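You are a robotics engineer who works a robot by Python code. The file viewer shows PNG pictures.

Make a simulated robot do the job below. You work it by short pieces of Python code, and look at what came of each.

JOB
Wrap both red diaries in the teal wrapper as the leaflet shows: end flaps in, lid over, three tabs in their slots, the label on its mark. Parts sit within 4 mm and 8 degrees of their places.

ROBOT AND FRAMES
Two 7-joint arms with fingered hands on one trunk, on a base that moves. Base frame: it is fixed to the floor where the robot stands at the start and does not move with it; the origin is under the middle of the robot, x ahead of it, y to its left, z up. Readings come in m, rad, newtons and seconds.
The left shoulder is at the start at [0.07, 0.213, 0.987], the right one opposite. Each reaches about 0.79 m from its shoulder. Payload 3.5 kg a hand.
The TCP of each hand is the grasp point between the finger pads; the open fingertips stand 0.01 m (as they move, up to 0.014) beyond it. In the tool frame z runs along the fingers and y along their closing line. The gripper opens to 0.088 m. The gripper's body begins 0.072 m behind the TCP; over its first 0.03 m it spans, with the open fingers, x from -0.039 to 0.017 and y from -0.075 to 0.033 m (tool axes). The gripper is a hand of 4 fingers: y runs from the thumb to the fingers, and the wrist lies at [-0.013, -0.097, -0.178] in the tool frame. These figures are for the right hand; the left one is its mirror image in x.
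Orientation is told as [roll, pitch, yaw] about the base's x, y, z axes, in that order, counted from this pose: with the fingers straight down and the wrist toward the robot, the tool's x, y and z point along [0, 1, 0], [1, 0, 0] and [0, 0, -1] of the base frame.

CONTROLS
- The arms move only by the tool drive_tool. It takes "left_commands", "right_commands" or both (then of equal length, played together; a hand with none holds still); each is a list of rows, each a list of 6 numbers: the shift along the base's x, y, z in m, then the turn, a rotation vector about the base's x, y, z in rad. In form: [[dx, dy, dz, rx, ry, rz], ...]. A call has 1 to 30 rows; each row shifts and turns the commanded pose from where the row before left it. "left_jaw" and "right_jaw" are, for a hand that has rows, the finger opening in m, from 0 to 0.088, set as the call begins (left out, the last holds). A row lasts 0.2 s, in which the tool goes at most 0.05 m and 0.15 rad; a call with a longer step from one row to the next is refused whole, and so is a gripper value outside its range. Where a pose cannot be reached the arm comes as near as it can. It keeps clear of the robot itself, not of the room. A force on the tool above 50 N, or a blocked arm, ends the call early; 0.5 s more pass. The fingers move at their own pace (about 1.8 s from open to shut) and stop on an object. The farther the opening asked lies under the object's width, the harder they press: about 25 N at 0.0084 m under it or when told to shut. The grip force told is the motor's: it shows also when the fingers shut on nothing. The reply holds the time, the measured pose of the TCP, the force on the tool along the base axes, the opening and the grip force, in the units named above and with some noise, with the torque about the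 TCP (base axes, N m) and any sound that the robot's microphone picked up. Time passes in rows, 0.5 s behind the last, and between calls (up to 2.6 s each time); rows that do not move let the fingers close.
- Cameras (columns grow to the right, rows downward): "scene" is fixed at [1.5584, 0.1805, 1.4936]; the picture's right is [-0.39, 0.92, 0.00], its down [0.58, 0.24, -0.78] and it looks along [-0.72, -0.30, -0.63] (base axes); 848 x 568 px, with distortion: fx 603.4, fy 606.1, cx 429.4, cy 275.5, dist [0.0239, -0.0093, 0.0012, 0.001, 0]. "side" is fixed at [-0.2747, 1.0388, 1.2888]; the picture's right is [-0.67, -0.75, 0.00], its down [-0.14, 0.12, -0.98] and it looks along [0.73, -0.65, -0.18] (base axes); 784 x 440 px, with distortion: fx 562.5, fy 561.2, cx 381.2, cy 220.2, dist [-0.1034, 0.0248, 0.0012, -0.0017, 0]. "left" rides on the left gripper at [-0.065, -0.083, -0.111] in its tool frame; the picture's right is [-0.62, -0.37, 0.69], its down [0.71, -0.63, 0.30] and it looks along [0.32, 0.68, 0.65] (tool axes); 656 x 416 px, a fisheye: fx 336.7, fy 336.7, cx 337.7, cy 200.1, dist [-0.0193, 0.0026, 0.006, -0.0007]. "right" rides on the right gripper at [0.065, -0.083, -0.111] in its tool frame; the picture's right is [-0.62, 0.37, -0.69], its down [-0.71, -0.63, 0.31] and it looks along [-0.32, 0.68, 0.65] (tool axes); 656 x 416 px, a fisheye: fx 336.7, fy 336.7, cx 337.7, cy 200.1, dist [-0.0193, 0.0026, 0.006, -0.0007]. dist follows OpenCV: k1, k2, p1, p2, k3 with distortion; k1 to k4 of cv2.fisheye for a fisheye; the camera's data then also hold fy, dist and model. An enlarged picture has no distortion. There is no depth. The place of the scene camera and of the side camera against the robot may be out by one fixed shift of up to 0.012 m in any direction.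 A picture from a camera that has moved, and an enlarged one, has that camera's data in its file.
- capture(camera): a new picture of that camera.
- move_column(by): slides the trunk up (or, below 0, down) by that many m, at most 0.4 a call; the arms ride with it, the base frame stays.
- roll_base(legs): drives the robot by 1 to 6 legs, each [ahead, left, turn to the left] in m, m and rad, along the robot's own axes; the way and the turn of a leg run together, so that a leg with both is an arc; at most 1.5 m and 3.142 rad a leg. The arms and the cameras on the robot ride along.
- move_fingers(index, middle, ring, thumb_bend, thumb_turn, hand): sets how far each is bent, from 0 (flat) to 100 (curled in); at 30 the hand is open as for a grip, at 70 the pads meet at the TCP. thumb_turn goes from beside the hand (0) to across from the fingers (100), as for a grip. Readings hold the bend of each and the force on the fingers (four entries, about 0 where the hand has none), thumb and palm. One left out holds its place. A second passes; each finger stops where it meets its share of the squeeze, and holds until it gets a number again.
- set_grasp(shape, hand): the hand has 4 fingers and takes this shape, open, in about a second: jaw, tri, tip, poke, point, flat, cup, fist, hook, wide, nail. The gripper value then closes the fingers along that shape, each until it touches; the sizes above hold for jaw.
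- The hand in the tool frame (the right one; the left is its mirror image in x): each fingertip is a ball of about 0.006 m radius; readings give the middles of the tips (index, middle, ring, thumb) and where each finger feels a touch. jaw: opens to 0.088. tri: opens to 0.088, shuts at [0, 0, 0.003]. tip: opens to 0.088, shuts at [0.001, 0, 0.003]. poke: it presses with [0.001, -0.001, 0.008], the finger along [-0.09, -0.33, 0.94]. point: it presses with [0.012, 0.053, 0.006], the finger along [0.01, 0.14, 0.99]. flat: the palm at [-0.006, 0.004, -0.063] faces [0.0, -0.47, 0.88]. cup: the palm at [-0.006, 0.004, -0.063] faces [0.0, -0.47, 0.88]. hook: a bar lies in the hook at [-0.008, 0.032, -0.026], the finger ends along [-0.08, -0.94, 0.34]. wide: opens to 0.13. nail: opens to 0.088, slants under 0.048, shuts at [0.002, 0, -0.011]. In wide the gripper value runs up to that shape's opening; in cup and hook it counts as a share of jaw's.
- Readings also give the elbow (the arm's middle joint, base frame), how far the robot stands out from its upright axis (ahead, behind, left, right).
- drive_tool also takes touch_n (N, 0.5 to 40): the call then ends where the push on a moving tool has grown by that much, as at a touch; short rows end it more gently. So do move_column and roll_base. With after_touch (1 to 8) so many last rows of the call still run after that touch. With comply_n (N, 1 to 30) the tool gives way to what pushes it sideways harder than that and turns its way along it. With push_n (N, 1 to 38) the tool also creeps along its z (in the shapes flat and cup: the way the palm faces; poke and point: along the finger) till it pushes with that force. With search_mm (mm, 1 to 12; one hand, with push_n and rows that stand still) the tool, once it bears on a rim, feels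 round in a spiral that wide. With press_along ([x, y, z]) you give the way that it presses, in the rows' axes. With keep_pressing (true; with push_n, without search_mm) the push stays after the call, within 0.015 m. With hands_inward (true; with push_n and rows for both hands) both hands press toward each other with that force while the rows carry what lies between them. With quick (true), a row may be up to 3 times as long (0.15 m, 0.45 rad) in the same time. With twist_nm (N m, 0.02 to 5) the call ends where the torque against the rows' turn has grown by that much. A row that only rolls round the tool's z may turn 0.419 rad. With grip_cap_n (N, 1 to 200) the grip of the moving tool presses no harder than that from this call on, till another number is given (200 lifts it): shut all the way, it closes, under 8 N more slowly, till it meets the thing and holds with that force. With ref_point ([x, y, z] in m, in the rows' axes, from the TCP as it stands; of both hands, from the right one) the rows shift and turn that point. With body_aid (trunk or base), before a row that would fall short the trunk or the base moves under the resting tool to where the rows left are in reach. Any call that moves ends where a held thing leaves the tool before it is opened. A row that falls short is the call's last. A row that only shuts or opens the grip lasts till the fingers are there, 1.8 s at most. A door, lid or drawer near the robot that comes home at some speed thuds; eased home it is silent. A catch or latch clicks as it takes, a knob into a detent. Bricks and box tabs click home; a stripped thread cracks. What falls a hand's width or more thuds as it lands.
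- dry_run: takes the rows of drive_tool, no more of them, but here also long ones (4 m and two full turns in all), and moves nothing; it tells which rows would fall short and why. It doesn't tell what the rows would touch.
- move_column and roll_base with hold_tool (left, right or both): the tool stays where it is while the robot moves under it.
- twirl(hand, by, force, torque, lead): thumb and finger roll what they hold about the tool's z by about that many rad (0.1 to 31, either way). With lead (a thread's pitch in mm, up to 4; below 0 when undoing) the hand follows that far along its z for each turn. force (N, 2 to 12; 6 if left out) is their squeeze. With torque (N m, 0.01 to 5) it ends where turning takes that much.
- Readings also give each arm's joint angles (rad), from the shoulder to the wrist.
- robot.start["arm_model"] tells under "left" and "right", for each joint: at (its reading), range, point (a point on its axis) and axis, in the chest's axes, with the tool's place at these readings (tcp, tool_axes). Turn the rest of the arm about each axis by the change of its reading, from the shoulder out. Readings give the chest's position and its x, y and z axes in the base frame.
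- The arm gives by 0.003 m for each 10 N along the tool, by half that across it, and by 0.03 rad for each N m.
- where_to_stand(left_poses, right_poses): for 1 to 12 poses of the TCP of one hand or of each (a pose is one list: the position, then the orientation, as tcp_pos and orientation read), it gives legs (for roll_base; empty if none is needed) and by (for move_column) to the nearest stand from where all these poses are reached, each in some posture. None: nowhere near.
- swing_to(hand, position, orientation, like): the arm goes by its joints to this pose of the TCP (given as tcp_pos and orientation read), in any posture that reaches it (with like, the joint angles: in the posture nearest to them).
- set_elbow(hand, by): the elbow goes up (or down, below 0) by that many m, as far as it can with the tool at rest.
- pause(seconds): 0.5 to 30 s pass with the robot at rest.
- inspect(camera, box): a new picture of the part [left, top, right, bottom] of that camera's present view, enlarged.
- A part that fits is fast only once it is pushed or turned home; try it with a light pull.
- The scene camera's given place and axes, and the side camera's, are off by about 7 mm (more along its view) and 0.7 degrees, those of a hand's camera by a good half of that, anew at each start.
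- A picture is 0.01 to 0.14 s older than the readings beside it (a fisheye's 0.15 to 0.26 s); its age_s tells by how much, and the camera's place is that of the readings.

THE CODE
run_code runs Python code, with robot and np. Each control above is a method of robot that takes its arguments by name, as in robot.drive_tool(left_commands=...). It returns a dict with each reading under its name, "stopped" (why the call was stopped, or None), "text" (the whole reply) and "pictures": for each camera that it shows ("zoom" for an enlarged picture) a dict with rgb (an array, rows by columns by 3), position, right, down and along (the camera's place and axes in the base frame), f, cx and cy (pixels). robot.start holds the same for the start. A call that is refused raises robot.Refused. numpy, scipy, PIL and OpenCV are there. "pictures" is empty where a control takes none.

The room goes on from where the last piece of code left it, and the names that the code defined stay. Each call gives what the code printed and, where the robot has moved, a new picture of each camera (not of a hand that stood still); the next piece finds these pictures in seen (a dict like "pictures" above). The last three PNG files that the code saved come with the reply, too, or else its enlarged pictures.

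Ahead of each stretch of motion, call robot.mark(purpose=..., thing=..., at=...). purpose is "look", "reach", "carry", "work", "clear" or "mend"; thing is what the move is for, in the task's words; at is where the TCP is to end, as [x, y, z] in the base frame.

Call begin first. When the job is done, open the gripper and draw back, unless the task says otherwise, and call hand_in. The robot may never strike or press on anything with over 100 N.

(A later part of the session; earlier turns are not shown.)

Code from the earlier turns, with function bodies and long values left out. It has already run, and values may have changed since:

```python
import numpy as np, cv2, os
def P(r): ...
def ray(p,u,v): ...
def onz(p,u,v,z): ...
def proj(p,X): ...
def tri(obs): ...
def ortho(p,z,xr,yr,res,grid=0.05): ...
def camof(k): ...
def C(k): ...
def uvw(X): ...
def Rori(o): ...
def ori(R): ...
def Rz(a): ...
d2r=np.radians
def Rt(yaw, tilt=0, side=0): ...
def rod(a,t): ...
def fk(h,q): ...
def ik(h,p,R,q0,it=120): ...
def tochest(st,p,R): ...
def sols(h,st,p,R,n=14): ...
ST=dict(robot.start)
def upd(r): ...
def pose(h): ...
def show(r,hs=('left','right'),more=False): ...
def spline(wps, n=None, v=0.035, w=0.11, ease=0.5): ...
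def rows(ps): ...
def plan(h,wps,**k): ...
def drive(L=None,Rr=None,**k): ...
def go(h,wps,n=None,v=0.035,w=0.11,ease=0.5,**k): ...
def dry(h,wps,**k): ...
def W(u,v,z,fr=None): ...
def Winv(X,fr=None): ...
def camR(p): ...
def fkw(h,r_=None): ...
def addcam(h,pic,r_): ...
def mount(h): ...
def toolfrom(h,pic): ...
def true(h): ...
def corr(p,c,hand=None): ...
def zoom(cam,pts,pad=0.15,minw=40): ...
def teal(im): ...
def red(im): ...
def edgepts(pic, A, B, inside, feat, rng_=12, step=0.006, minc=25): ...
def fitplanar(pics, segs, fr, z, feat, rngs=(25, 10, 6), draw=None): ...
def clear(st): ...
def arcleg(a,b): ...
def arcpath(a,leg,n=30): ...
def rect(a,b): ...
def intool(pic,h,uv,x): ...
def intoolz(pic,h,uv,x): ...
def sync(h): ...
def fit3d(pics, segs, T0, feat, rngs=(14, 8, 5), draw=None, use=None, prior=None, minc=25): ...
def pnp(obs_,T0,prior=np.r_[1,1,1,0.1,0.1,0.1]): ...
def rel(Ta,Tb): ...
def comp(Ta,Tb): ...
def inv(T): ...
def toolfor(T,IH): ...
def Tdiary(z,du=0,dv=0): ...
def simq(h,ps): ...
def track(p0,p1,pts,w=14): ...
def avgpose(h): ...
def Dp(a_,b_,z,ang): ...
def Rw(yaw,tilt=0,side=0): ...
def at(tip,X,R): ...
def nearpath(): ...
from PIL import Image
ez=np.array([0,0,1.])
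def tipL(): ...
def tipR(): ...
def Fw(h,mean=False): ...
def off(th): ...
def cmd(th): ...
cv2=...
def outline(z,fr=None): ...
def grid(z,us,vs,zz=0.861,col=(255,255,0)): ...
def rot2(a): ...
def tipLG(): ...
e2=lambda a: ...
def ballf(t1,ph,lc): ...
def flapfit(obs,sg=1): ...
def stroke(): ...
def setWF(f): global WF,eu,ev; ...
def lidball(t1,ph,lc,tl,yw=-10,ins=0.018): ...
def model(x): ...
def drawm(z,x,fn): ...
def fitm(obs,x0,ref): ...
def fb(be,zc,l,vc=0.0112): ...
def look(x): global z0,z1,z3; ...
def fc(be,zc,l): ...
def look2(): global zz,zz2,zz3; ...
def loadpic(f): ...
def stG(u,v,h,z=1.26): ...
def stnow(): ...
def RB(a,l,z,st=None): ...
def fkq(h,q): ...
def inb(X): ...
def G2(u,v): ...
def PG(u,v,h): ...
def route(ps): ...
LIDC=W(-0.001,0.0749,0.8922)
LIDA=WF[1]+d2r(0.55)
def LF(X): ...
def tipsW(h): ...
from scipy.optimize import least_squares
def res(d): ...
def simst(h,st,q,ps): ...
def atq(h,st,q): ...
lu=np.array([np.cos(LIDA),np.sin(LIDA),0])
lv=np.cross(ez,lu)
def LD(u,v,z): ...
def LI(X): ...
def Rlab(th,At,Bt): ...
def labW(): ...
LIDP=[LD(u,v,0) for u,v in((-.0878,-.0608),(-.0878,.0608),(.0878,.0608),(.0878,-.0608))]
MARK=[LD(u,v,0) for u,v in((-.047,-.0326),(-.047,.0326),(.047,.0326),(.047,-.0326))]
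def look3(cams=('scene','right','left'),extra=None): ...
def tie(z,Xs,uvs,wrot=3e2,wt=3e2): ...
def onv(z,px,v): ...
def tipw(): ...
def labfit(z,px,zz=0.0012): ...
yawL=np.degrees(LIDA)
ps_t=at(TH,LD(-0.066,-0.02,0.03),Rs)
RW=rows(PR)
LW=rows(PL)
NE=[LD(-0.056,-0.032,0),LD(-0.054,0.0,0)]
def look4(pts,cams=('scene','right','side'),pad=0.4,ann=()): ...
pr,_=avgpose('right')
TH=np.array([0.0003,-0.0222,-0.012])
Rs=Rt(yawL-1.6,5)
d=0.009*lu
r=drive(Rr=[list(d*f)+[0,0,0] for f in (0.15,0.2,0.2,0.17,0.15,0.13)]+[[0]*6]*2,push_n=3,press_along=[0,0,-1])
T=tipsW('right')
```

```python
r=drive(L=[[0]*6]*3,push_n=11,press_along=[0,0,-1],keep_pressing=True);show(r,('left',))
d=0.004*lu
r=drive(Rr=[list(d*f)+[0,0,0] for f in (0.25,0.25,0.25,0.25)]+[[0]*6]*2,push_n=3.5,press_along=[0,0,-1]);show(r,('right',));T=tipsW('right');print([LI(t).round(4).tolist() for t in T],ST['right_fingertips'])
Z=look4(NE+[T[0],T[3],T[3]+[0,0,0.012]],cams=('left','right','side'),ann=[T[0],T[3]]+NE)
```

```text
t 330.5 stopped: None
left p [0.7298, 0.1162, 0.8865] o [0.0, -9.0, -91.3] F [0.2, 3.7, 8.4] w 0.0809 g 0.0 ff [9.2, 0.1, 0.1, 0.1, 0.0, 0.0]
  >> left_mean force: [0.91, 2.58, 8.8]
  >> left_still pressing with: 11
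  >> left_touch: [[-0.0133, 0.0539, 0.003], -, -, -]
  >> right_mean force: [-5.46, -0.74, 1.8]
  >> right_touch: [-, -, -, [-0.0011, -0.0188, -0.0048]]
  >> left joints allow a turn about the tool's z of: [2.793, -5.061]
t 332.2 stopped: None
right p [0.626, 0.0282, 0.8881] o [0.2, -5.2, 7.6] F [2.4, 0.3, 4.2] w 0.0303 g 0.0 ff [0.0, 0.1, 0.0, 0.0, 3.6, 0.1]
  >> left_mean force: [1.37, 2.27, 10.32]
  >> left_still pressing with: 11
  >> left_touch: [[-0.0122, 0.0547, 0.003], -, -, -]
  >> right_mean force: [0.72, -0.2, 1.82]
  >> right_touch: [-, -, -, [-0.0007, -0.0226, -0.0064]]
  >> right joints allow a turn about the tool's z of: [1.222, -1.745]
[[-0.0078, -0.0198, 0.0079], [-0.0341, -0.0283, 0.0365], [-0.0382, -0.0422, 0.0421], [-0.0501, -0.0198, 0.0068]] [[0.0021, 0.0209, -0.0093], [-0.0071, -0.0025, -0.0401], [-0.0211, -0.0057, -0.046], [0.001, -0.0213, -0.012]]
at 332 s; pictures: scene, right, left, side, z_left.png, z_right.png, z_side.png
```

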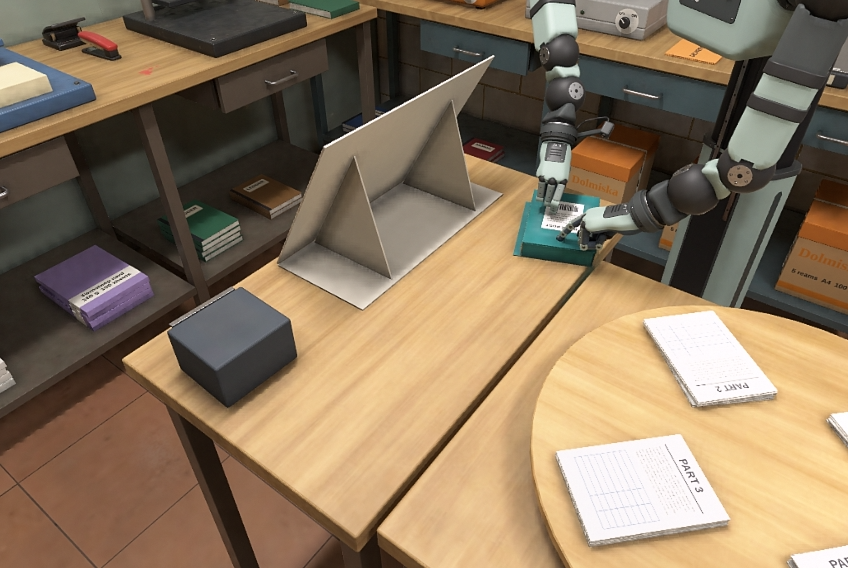

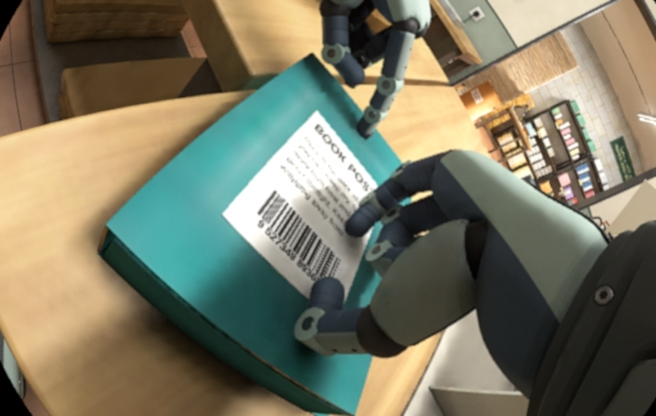

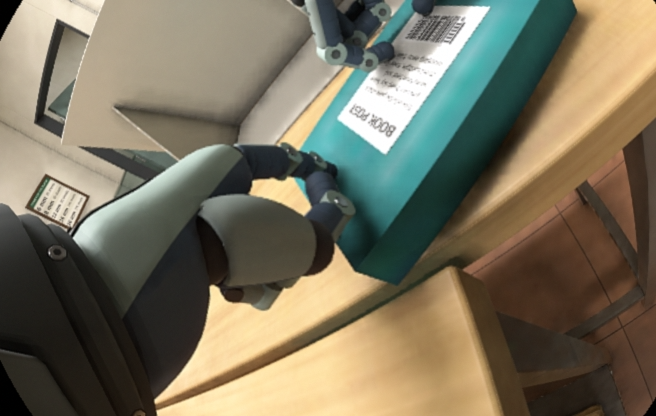

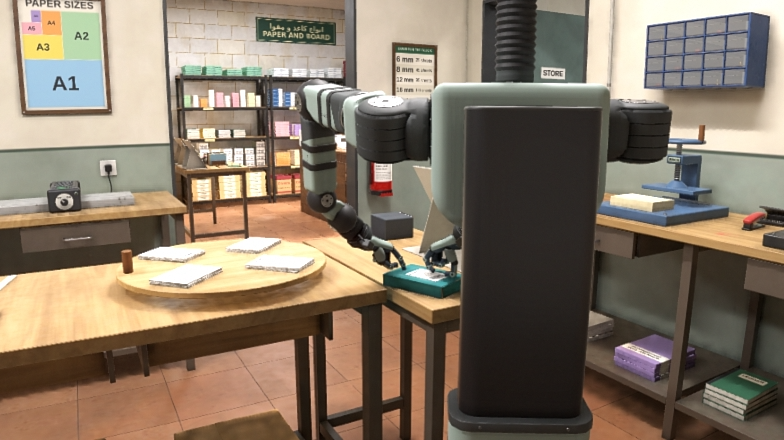

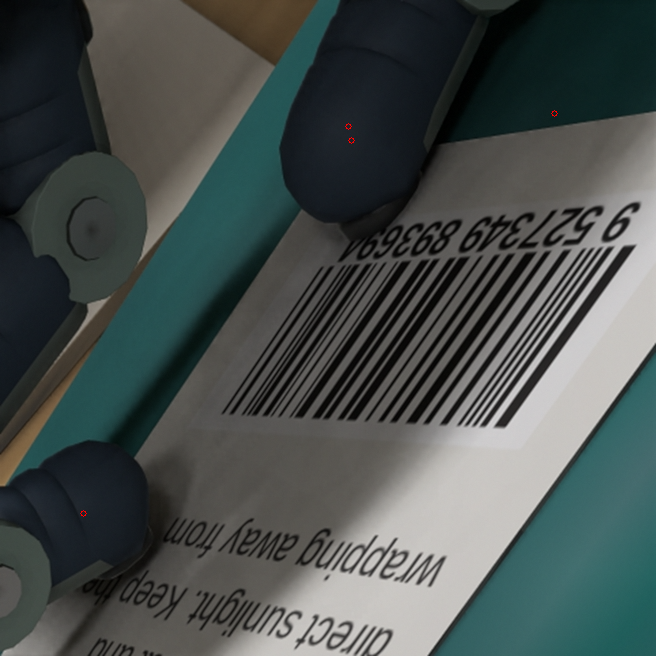

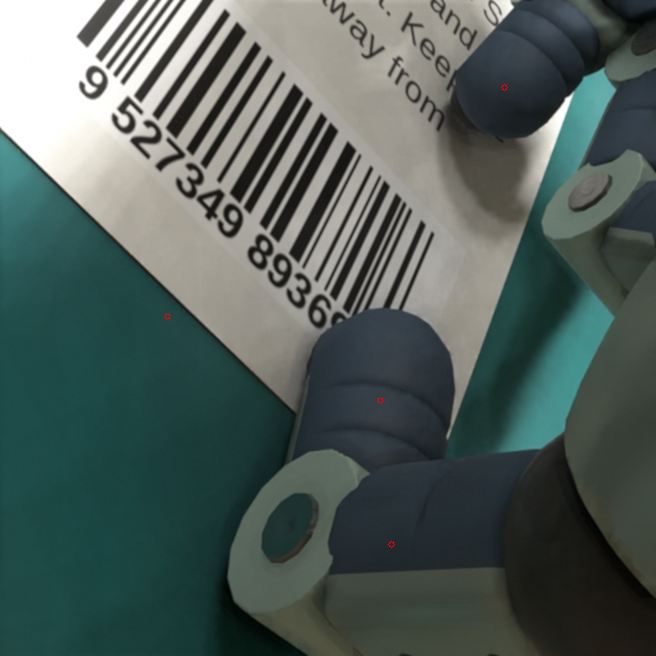

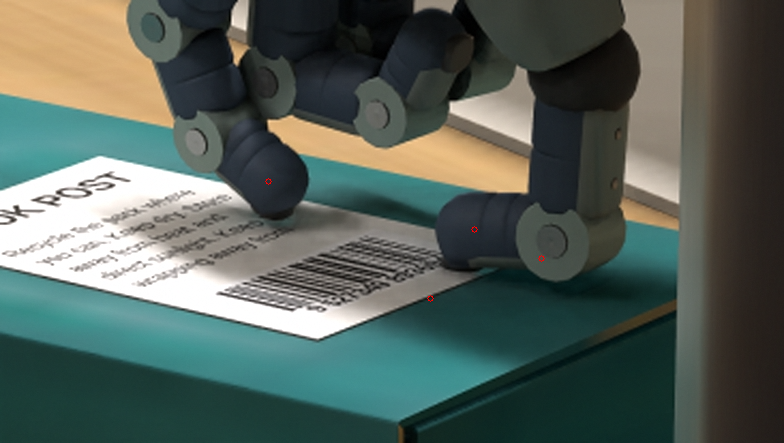

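```python
pr,_=avgpose('right');ST['right_tcp_pos']=pr.tolist();pl,_=avgpose('left');ST['left_tcp_pos']=pl.tolist()
TPR=np.array([0.012,0.053,0.0]);Rh_=Rt(yawL,12);Rn_=Rt(yawL-91.6,4)
THL=np.array([-0.0003,-0.017,-0.012])
hr=at(TPR,LD(-0.027,-0.047,0.04),Rh_);hl=at(THL,LD(0.026,0.045,0.042),Rn_)
robot.mark(purpose='mend',thing='label',at=at(THL,LD(0.026,0.041,0.008),Rn_)[0].tolist())
RW=plan('right',[(pr+[0,0,0.016]-0.004*lu,Rs),hr],n=6,ease=0.5);LW=plan('left',[(pl+[0,0,0.022],pose('left')[1]),hl],n=6,ease=0.5)
print(LI(hr[0]).round(3),LI(hl[0]).round(3))
print(robot.dry_run(left_commands=LW,right_commands=RW)['text'])
r=drive(L=LW,Rr=RW)
r=upd(robot.set_grasp(shape='point',hand='right'));r=upd(robot.set_grasp(shape='nail',hand='left'))
pr,_=avgpose('right');ST['right_tcp_pos']=pr.tolist();pl,_=avgpose('left');ST['left_tcp_pos']=pl.tolist()
RW=plan('right',[at(TPR,LD(-0.025,-0.047,0.009),Rh_)],n=6,ease=0.5);LW=plan('left',[at(THL,LD(0.026,0.043,0.02),Rn_)],n=6,ease=0.2)
r=drive(L=LW,Rr=RW,left_jaw=0.022);show(r,more=True)
T=tipsW('left');print([LI(t).round(4).tolist() for t in T],LI(tipsW('right')[0]).round(4))
zs=zoom('scene',LIDP,0.15);im=zs['rgb'].copy()
for q in proj(zs,LIDP+MARK):cv2.circle(im,(int(round(q[0])),int(round(q[1]))),3,(255,255,0),1)
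Image.fromarray(im).save('a.png');zsL=zs
SE=[LD(0.04,0.031,0),LD(0.009,0.032,0)]
Z=look4(SE+[T[0],T[3],T[3]+0.02*lv],cams=('scene','right'),ann=[T[0],T[3]]+SE)
```

```text
[-0.079 -0.059  0.029] [0.026 0.027 0.031]
every row is in reach
left fingertips at the last pose, as now bent (base frame): [[0.665, 0.032, 0.921], [0.677, 0.096, 0.965], [0.689, 0.1, 0.97], [0.658, 0.06, 0.941]]
right fingertips at the last pose, as now bent (base frame): [[0.598, -0.012, 0.933], [0.57, -0.026, 0.957], [0.568, -0.04, 0.962], [0.557, -0.02, 0.926]]
t 338.4 stopped: None
left p [0.6723, 0.0834, 0.9016] o [0.3, -3.8, -82.3] F [0.9, -0.6, -0.1] w 0.0263 g 6.6 ff [0.0, 0.1, 0.0, 0.0, 0.1, 0.0]
   q [2.018, 0.396, 0.014, 2.059, -0.457, 0.445, -1.14] el [0.6985, 0.2709, 1.3523] 
   tips [[-0.0027, 0.0182, -0.0098], [0.0079, -0.0027, -0.0406], [0.0216, -0.0058, -0.047], [-0.0009, -0.0206, -0.0101]] [70.0, 93.0, 95.0, 48.0, 100.0]
right p [0.5822, -0.0157, 0.8883] o [0.1, -11.8, 9.2] F [0.4, 0.2, -0.5] w 0.0807 g 0.0 ff [0.1, 0.0, 0.0, 0.0, 0.0, 0.1]
   q [1.695, 0.197, 0.625, 1.785, -0.15, 0.428, -1.241] el [0.2981, -0.1523, 1.275] 
   tips [[0.012, 0.0521, 0.0002], [-0.008, -0.0066, -0.0484], [-0.0215, -0.0081, -0.0523], [0.0153, 0.0256, -0.0222]] [29.0, 100.0, 100.0, 99.0, 87.0]
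  >> left joints allow a turn about the tool's z of: [2.793, -0.524]
  >> right joints allow a turn about the tool's z of: [1.222, -2.269]
base [0.2321, 0.2856, -0.812] chest [0.2363, 0.2835, 1.2597] [0.499, 0.265, 0.392, 0.319]
[[0.0237, 0.0081, 0.0206], [0.0347, 0.0308, 0.0499], [0.0485, 0.034, 0.0562], [0.0265, 0.0468, 0.0182]] [-0.0269 -0.0465  0.0071]
at 338 s; pictures: scene, right, left, side, a.png, z_scene.png, z_right.png
```

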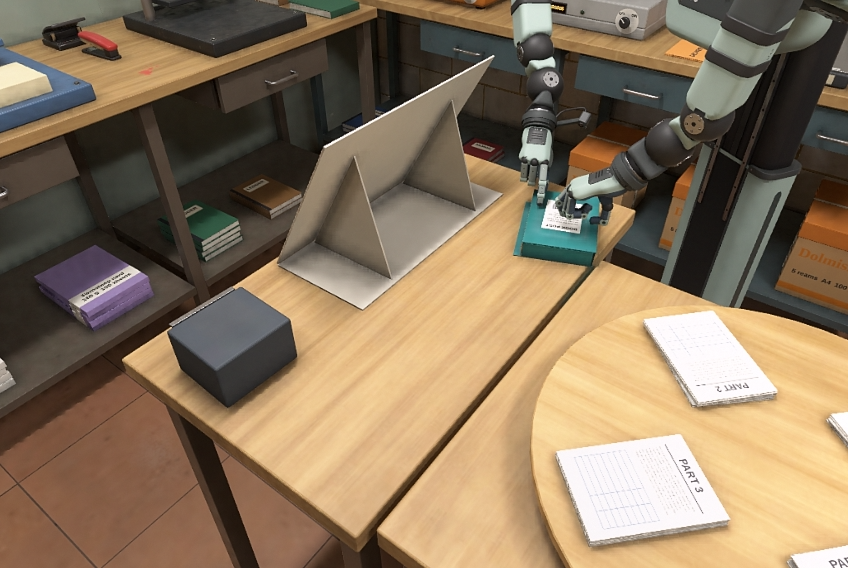

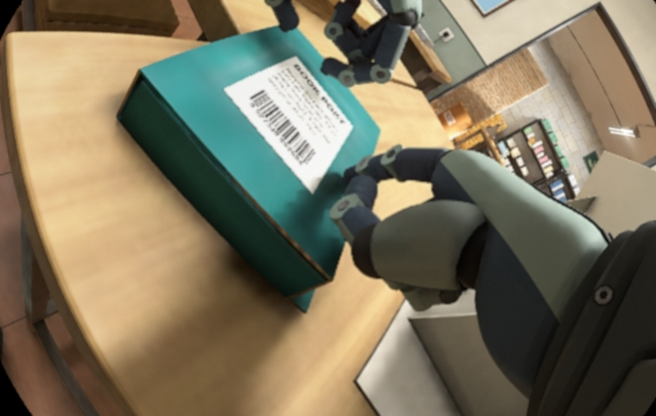

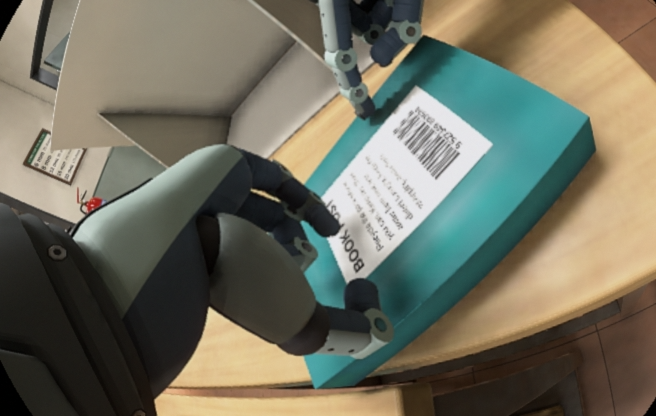

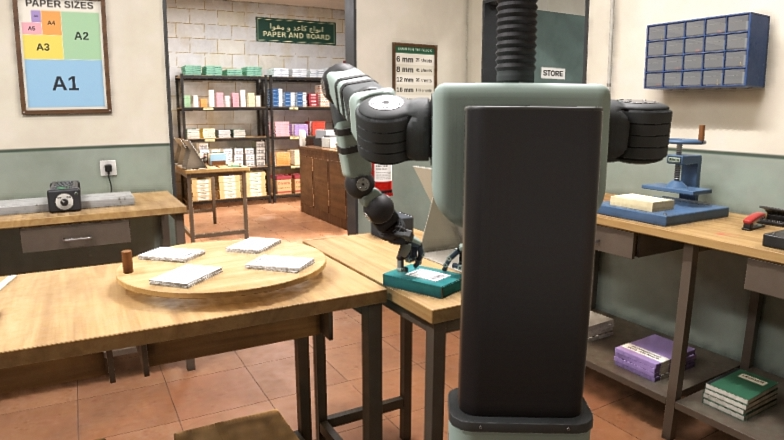

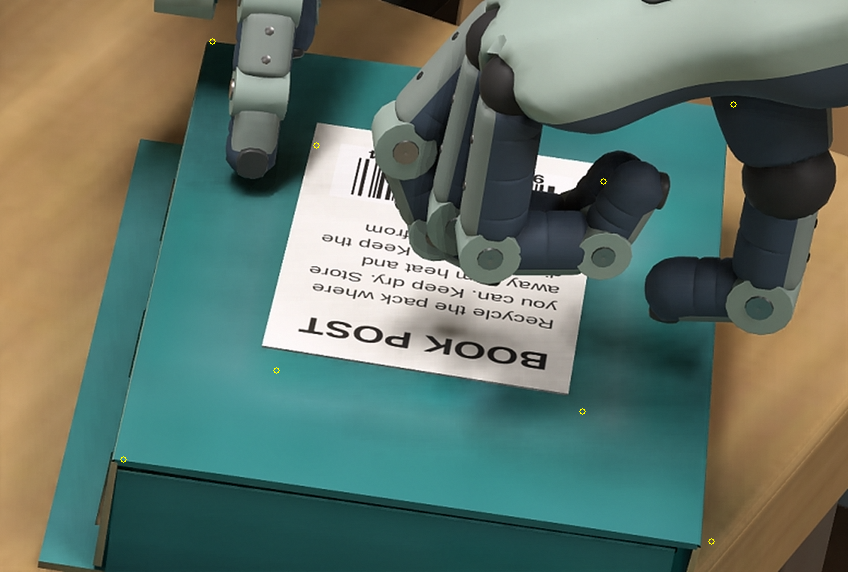

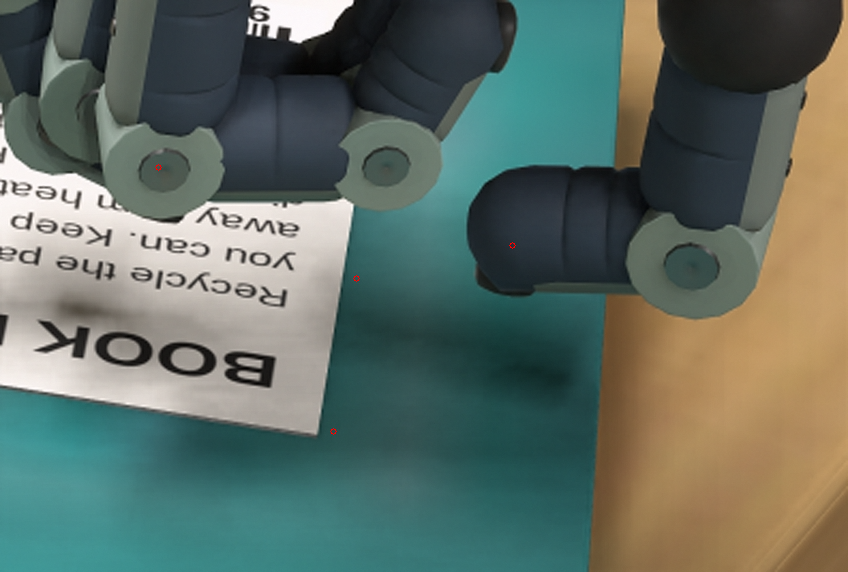

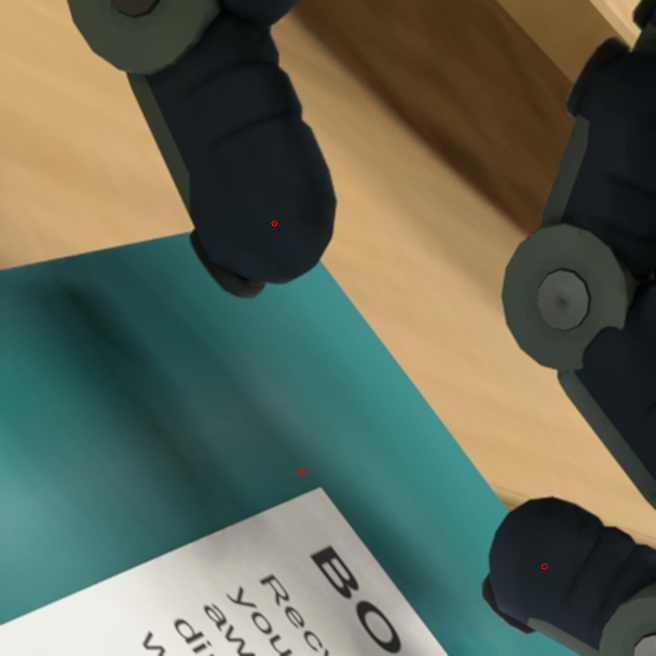

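```python
def setlid(z,px,idx=(0,1,2,3)):
    global LIDC,LIDA,lu,lv,LIDP,MARK,yawL
    M=np.array([(-.0878,-.0608),(-.0878,.0608),(.0878,.0608),(.0878,-.0608)])[list(idx)]
    X=np.array([onz(z,*q,0.8922)[:2] for q in px])
    s_=least_squares(lambda x:(M@rot2(x[2]).T+x[:2]-X).ravel(),[LIDC[0],LIDC[1],LIDA],x_scale=1e-3)
    print('lid moved',LI(np.r_[s_.x[:2],0.8922])[:2].round(4),np.degrees(s_.x[2]-LIDA).round(2),'res',np.abs(s_.fun).max().round(4))
    LIDC=np.r_[s_.x[:2],0.8922];LIDA=s_.x[2];yawL=np.degrees(LIDA);lu=np.array([np.cos(LIDA),np.sin(LIDA),0]);lv=np.cross(ez,lu)
    LIDP=[LD(u,v,0) for u,v in((-.0878,-.0608),(-.0878,.0608),(.0878,.0608),(.0878,-.0608))];MARK=[LD(u,v,0) for u,v in((-.047,-.0326),(-.047,.0326),(.047,.0326),(.047,-.0326))]
setlid(zsL,[(206,43),(728,106),(700,545),(113,461)])
print([LI(onz(zsL,*q,0.8932)).round(4).tolist() for q in((262,346),(568,393),(317,123))])
r=drive(Rr=[[0,0,-0.002,0,0,0]]+[[0]*6]*4,push_n=11,press_along=[0,0,-1],keep_pressing=True);show(r)
print(ST['left_fingertips'])
THL=np.array(ST['left_fingertips'][3]);THL[0]=-0.0005
pl,_=avgpose('left');ST['left_tcp_pos']=pl.tolist();Rn_=Rt(yawL-91.6,2.5)
r=go('left',[at(THL,LD(0.027,0.0398,0.0082),Rn_)],n=3,ease=0.6);print([LI(t).round(4).tolist() for t in tipsW('left')])
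dn=-(Rz(d2r(-1.6))@lv)
r=drive(L=[[0]*6]*3+[list(0.0062*dn*f)+[0,0,0] for f in (0.2,0.25,0.22,0.18,0.15)]+[[0]*6]*2,push_n=2.5,press_along=[0,0,-1]);show(r);T=tipsW('left');print([LI(t).round(4).tolist() for t in T],ST['left_fingertips'])
SE=[LD(0.04,0.031,0),LD(0.009,0.032,0)]
Z=look4(SE+[T[3]+0.01*ez,T[3]+0.02*lv,T[3]-0.02*lv],cams=('scene','right','left'),ann=[T[3]]+SE)
```

```text
lid moved [ 0.0016 -0.0017] -0.22 res 0.0005
[[0.0387, -0.0346, 0.001], [0.0408, 0.0311, 0.001], [-0.0561, -0.0316, 0.001]]
t 339.9 stopped: None
left p [0.6707, 0.0844, 0.902] o [0.5, -4.0, -82.2] F [-0.2, -0.3, 0.0] w 0.0227 g 0.0 ff [0.1, 0.0, 0.0, 0.0, 0.1, 0.0]
right p [0.5819, -0.0175, 0.8806] o [0.3, -13.3, 9.1] F [-4.9, -0.2, 10.2] w 0.0 g 0.0 ff [10.3, 0.0, 0.0, 0.0, 0.0, 0.1]
  >> left_mean force: [0.1, 0.01, 0.3]
  >> right_mean force: [-3.27, -0.86, 8.4]
  >> right_still pressing with: 11
  >> right_touch: [[0.0119, 0.0551, 0.0022], -, -, -]
  >> right joints allow a turn about the tool's z of: [1.222, -2.269]
[[-0.0025, 0.0175, -0.0106], [0.0079, -0.0027, -0.0406], [0.0207, -0.0067, -0.0461], [-0.001, -0.0178, -0.0113]]
[[0.0243, 0.004, 0.0092], [0.0353, 0.0252, 0.0383], [0.0482, 0.0291, 0.0436], [0.0268, 0.0393, 0.0084]]
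t 343.5 stopped: None
left p [0.6756, 0.0729, 0.8877] o [0.0, -2.3, -82.6] F [0.0, 2.1, 3.4] w 0.0227 g 0.1 ff [0.0, 0.1, 0.1, 0.1, 4.7, 0.0]
right p [0.5862, -0.0162, 0.8825] o [0.3, -13.8, 8.8] F [-0.7, -1.1, 11.8] w 0.0804 g 0.1 ff [11.4, 0.0, 0.1, 0.1, 0.0, 0.0]
  >> left_mean force: [0.5, 2.66, 3.67]
  >> left_touch: [-, -, -, [0.0008, -0.0167, -0.0053]]
  >> right_mean force: [-1.54, -0.24, 12.62]
  >> right_still pressing with: 11
  >> right_touch: [[0.0119, 0.0514, 0.0039], -, -, -]
  >> left joints allow a turn about the tool's z of: [2.967, -4.712]
[[0.025, -0.0004, 0.0062], [0.036, 0.0208, 0.0354], [0.0489, 0.0247, 0.0407], [0.0263, 0.0361, 0.0052]] [[-0.0025, 0.0175, -0.0106], [0.0079, -0.0027, -0.0406], [0.0207, -0.0067, -0.0461], [-0.0022, -0.019, -0.0111]]
at 343 s; pictures: scene, right, left, side, z_scene.png, z_right.png, z_left.png
```

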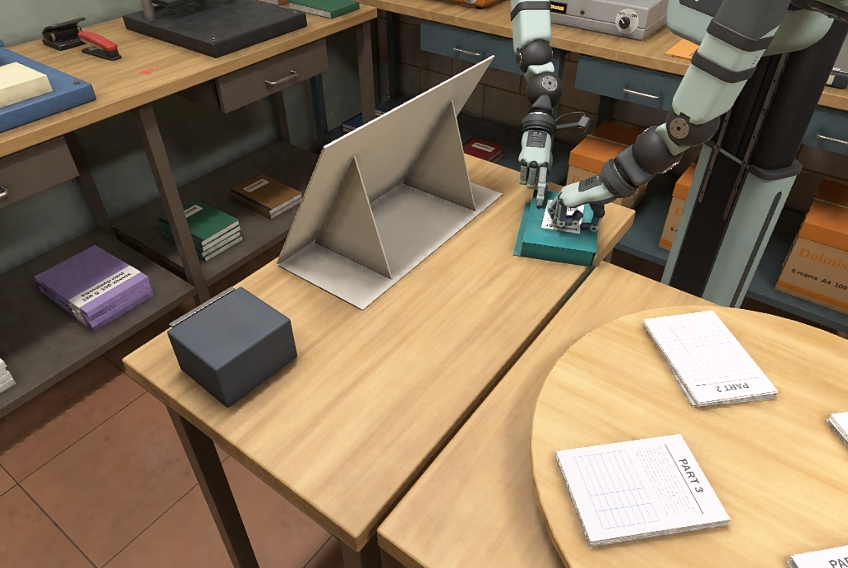

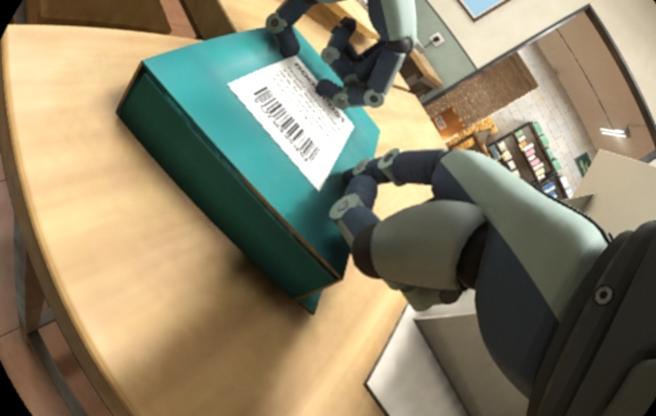

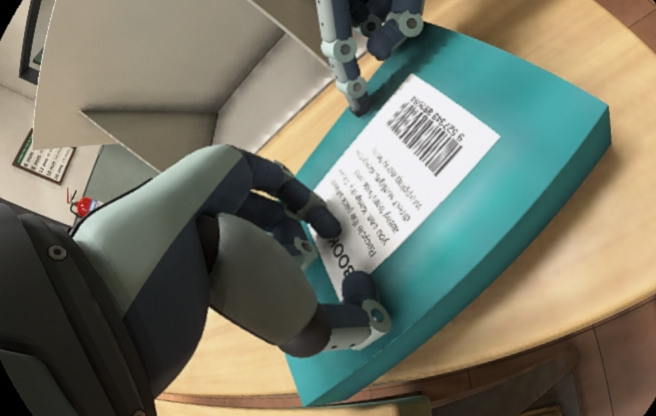

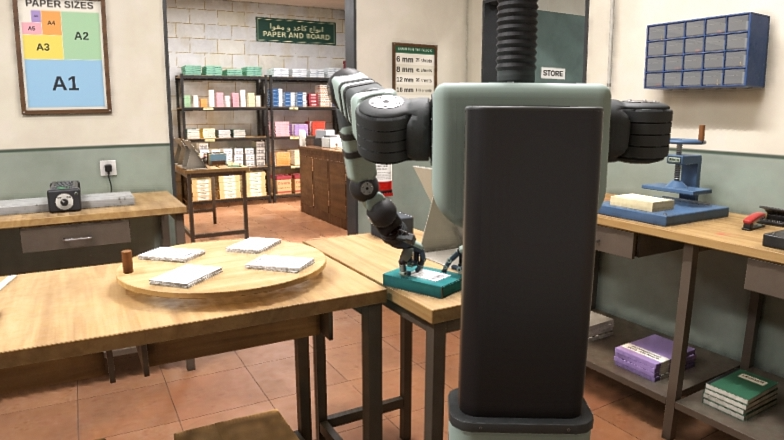

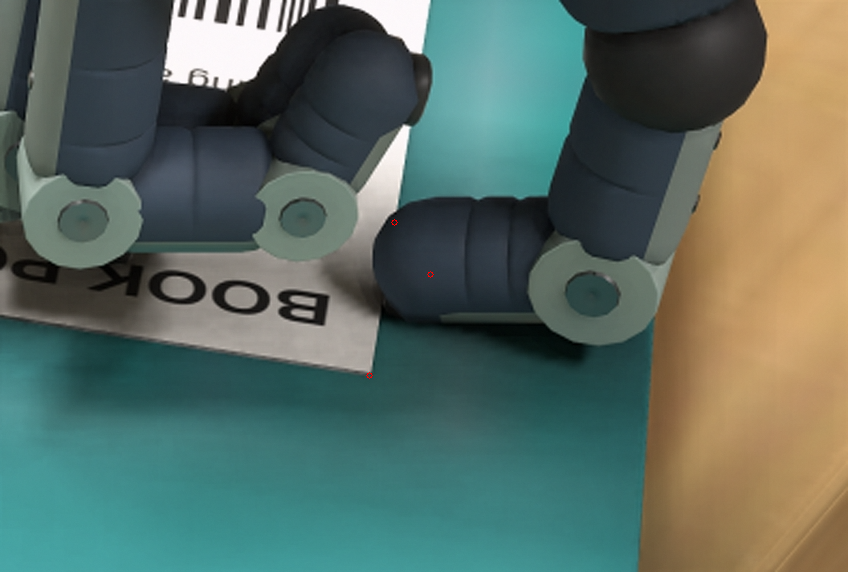

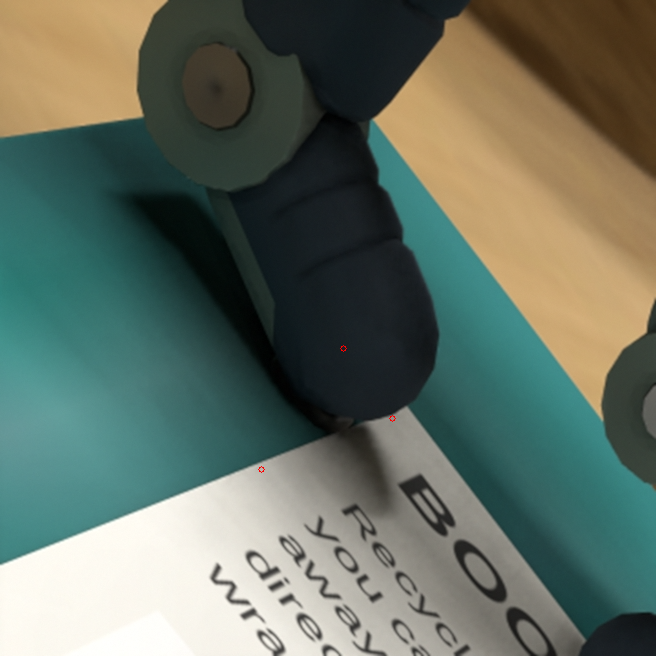

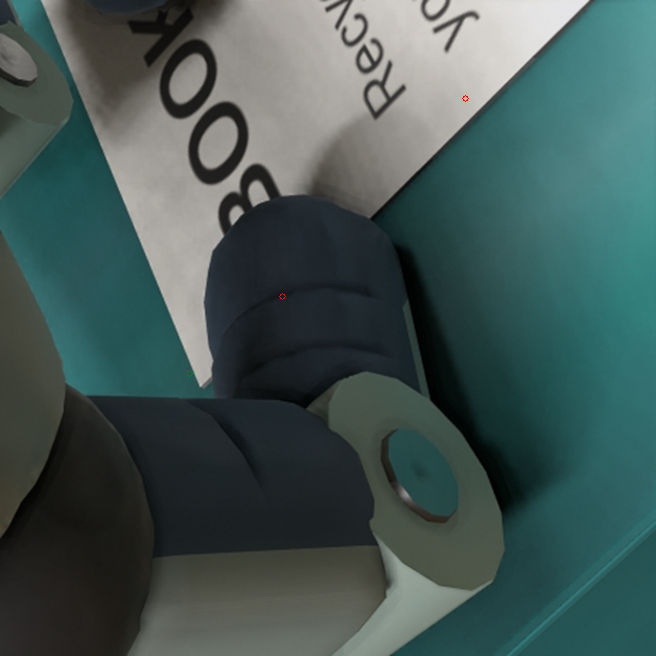

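```python
LW=[list(a*dn+b*ez)+[0,0,0] for a,b in((0.001,0),(0.0003,0.0008),(0.0002,0.001),(0.0002,0.0012),(0.0002,0.0012),(0.0002,0.0012))]+[[0]*6]*2
r=drive(L=LW);show(r,('left',));T=tipsW('left');print([LI(t).round(4).tolist() for t in T],ST['left_fingertips'])
Z=look4(SE+[T[3]+0.01*ez,T[3]+0.02*lv,T[3]-0.02*lv],cams=('scene','right','left'),ann=[T[3]]+SE)
```

```text
t 345.4 stopped: None
left p [0.6763, 0.0719, 0.8901] o [-0.1, -2.3, -82.5] F [0.3, 4.3, -0.5] w 0.023 g 0.1 ff [0.1, 0.0, 0.0, 0.0, 4.8, 0.0]
  >> left_mean force: [-0.67, 4.33, -0.94]
  >> left_touch: [-, -, -, [0.0017, -0.0141, -0.0048]]
  >> right_mean force: [-0.65, -1.0, 10.25]
  >> right_still pressing with: 11
  >> right_touch: [[0.0118, 0.0524, 0.0032], -, -, -]
  >> left joints allow a turn about the tool's z of: [2.967, -4.712]
[[0.0254, -0.0012, 0.0093], [0.0364, 0.0198, 0.0385], [0.0494, 0.0237, 0.0438], [0.0273, 0.0347, 0.0089]] [[-0.0025, 0.0175, -0.0106], [0.0079, -0.0027, -0.0406], [0.0207, -0.0067, -0.0461], [-0.0016, -0.0185, -0.0116]]
at 345 s; pictures: scene, side, z_scene.png, z_right.png, z_left.png
```

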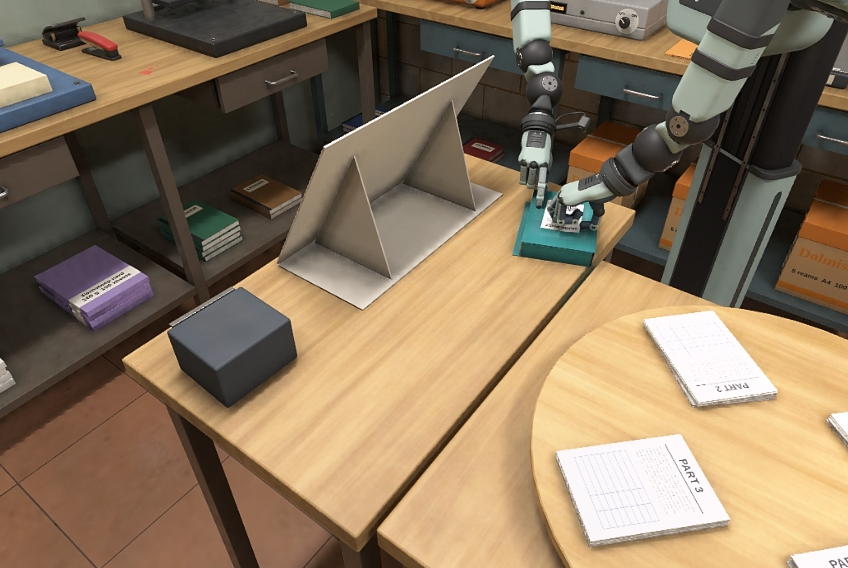

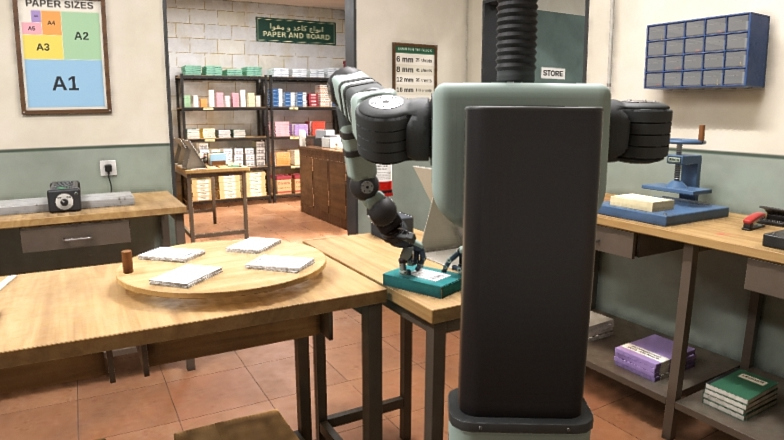

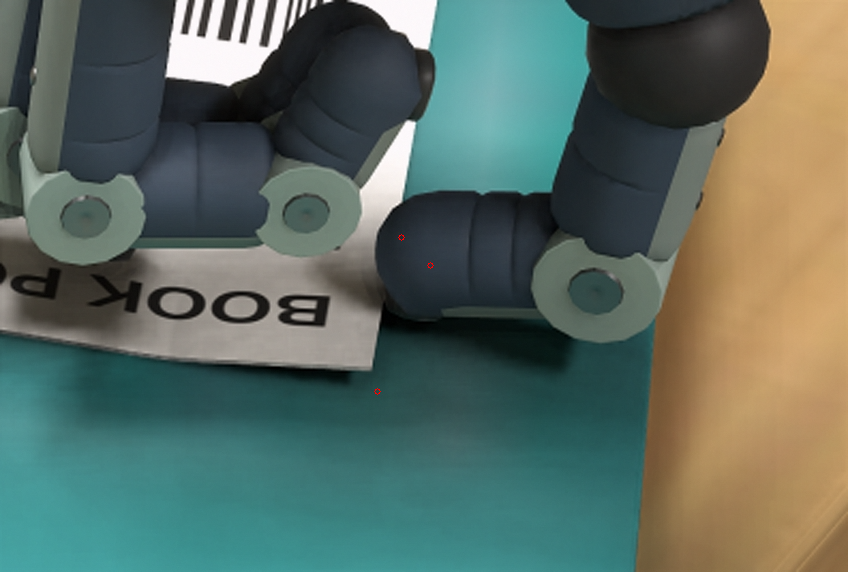

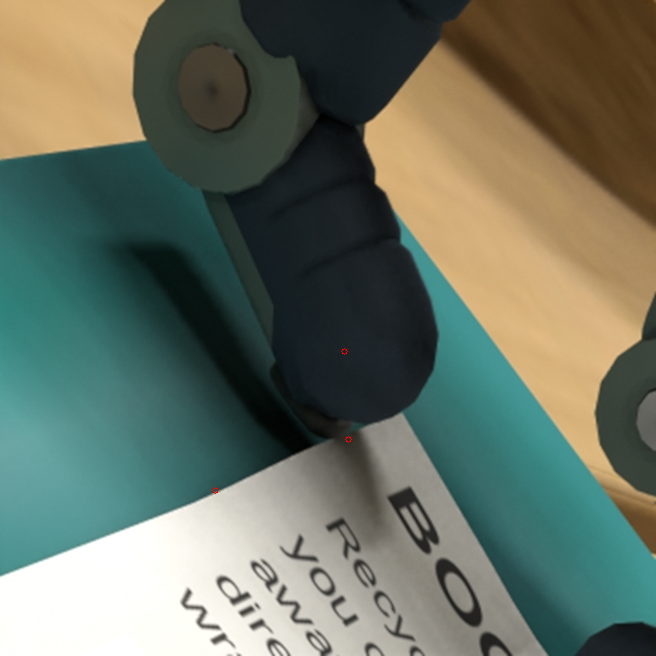

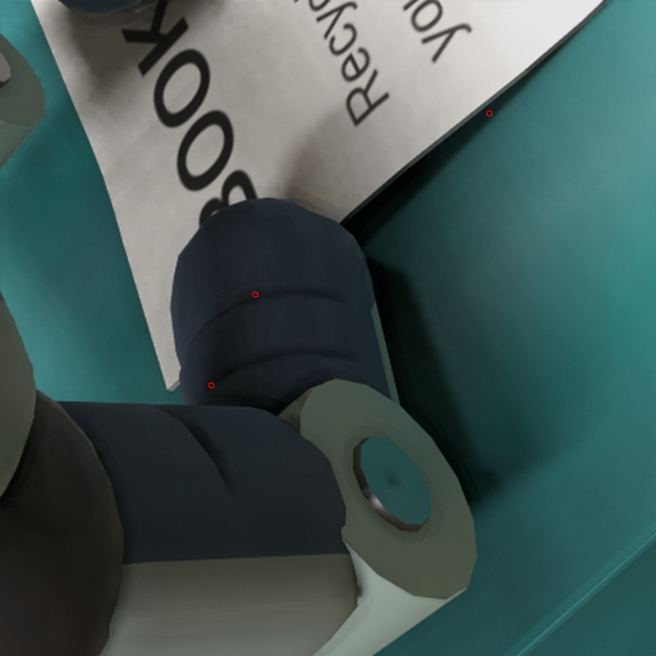

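```python
def arc(a,b,n,rad=0.0218,ex=0):
    ph=np.radians(np.linspace(a,b,n+1));f=-np.diff(np.cos(ph))*rad+ex/n;z=np.diff(np.sin(ph))*rad
    return [list(x*dn+y*ez)+[0,0,0] for x,y in zip(f,z)]
r=drive(L=arc(8,35,5,ex=-0.0005)+[[0]*6]*2);show(r,('left',));T=tipsW('left');print([LI(t).round(4).tolist() for t in T],ST['left_fingertips'])
Z=look4(SE+[T[3]+0.01*ez,T[3]+0.02*lv,T[3]-0.035*lv,LD(0.04,-0.01,0)],cams=('scene','right','left'),ann=[T[3]]+SE)
```

```text
t 347.0 stopped: None
left p [0.6764, 0.0651, 0.9015] o [-0.2, -2.6, -82.6] F [-0.3, -0.3, -0.3] w 0.0221 g 0.0 ff [0.0, 0.0, 0.1, 0.0, 0.0, 0.0]
  >> left_mean force: [-0.04, -0.11, 0.03]
  >> right_mean force: [-1.4, -0.44, 10.74]
  >> right_still pressing with: 11
  >> right_touch: [[0.0105, 0.0517, 0.0032], -, -, -]
  >> left joints allow a turn about the tool's z of: [2.967, -4.712]
[[0.0237, -0.0074, 0.0217], [0.0348, 0.0138, 0.0508], [0.0477, 0.0177, 0.0561], [0.0246, 0.0269, 0.0201]] [[-0.0025, 0.0175, -0.0106], [0.0079, -0.0027, -0.0406], [0.0207, -0.0067, -0.0461], [-0.0026, -0.0169, -0.0105]]
at 347 s; pictures: scene, right, left, side, z_scene.png, z_right.png, z_left.png
```

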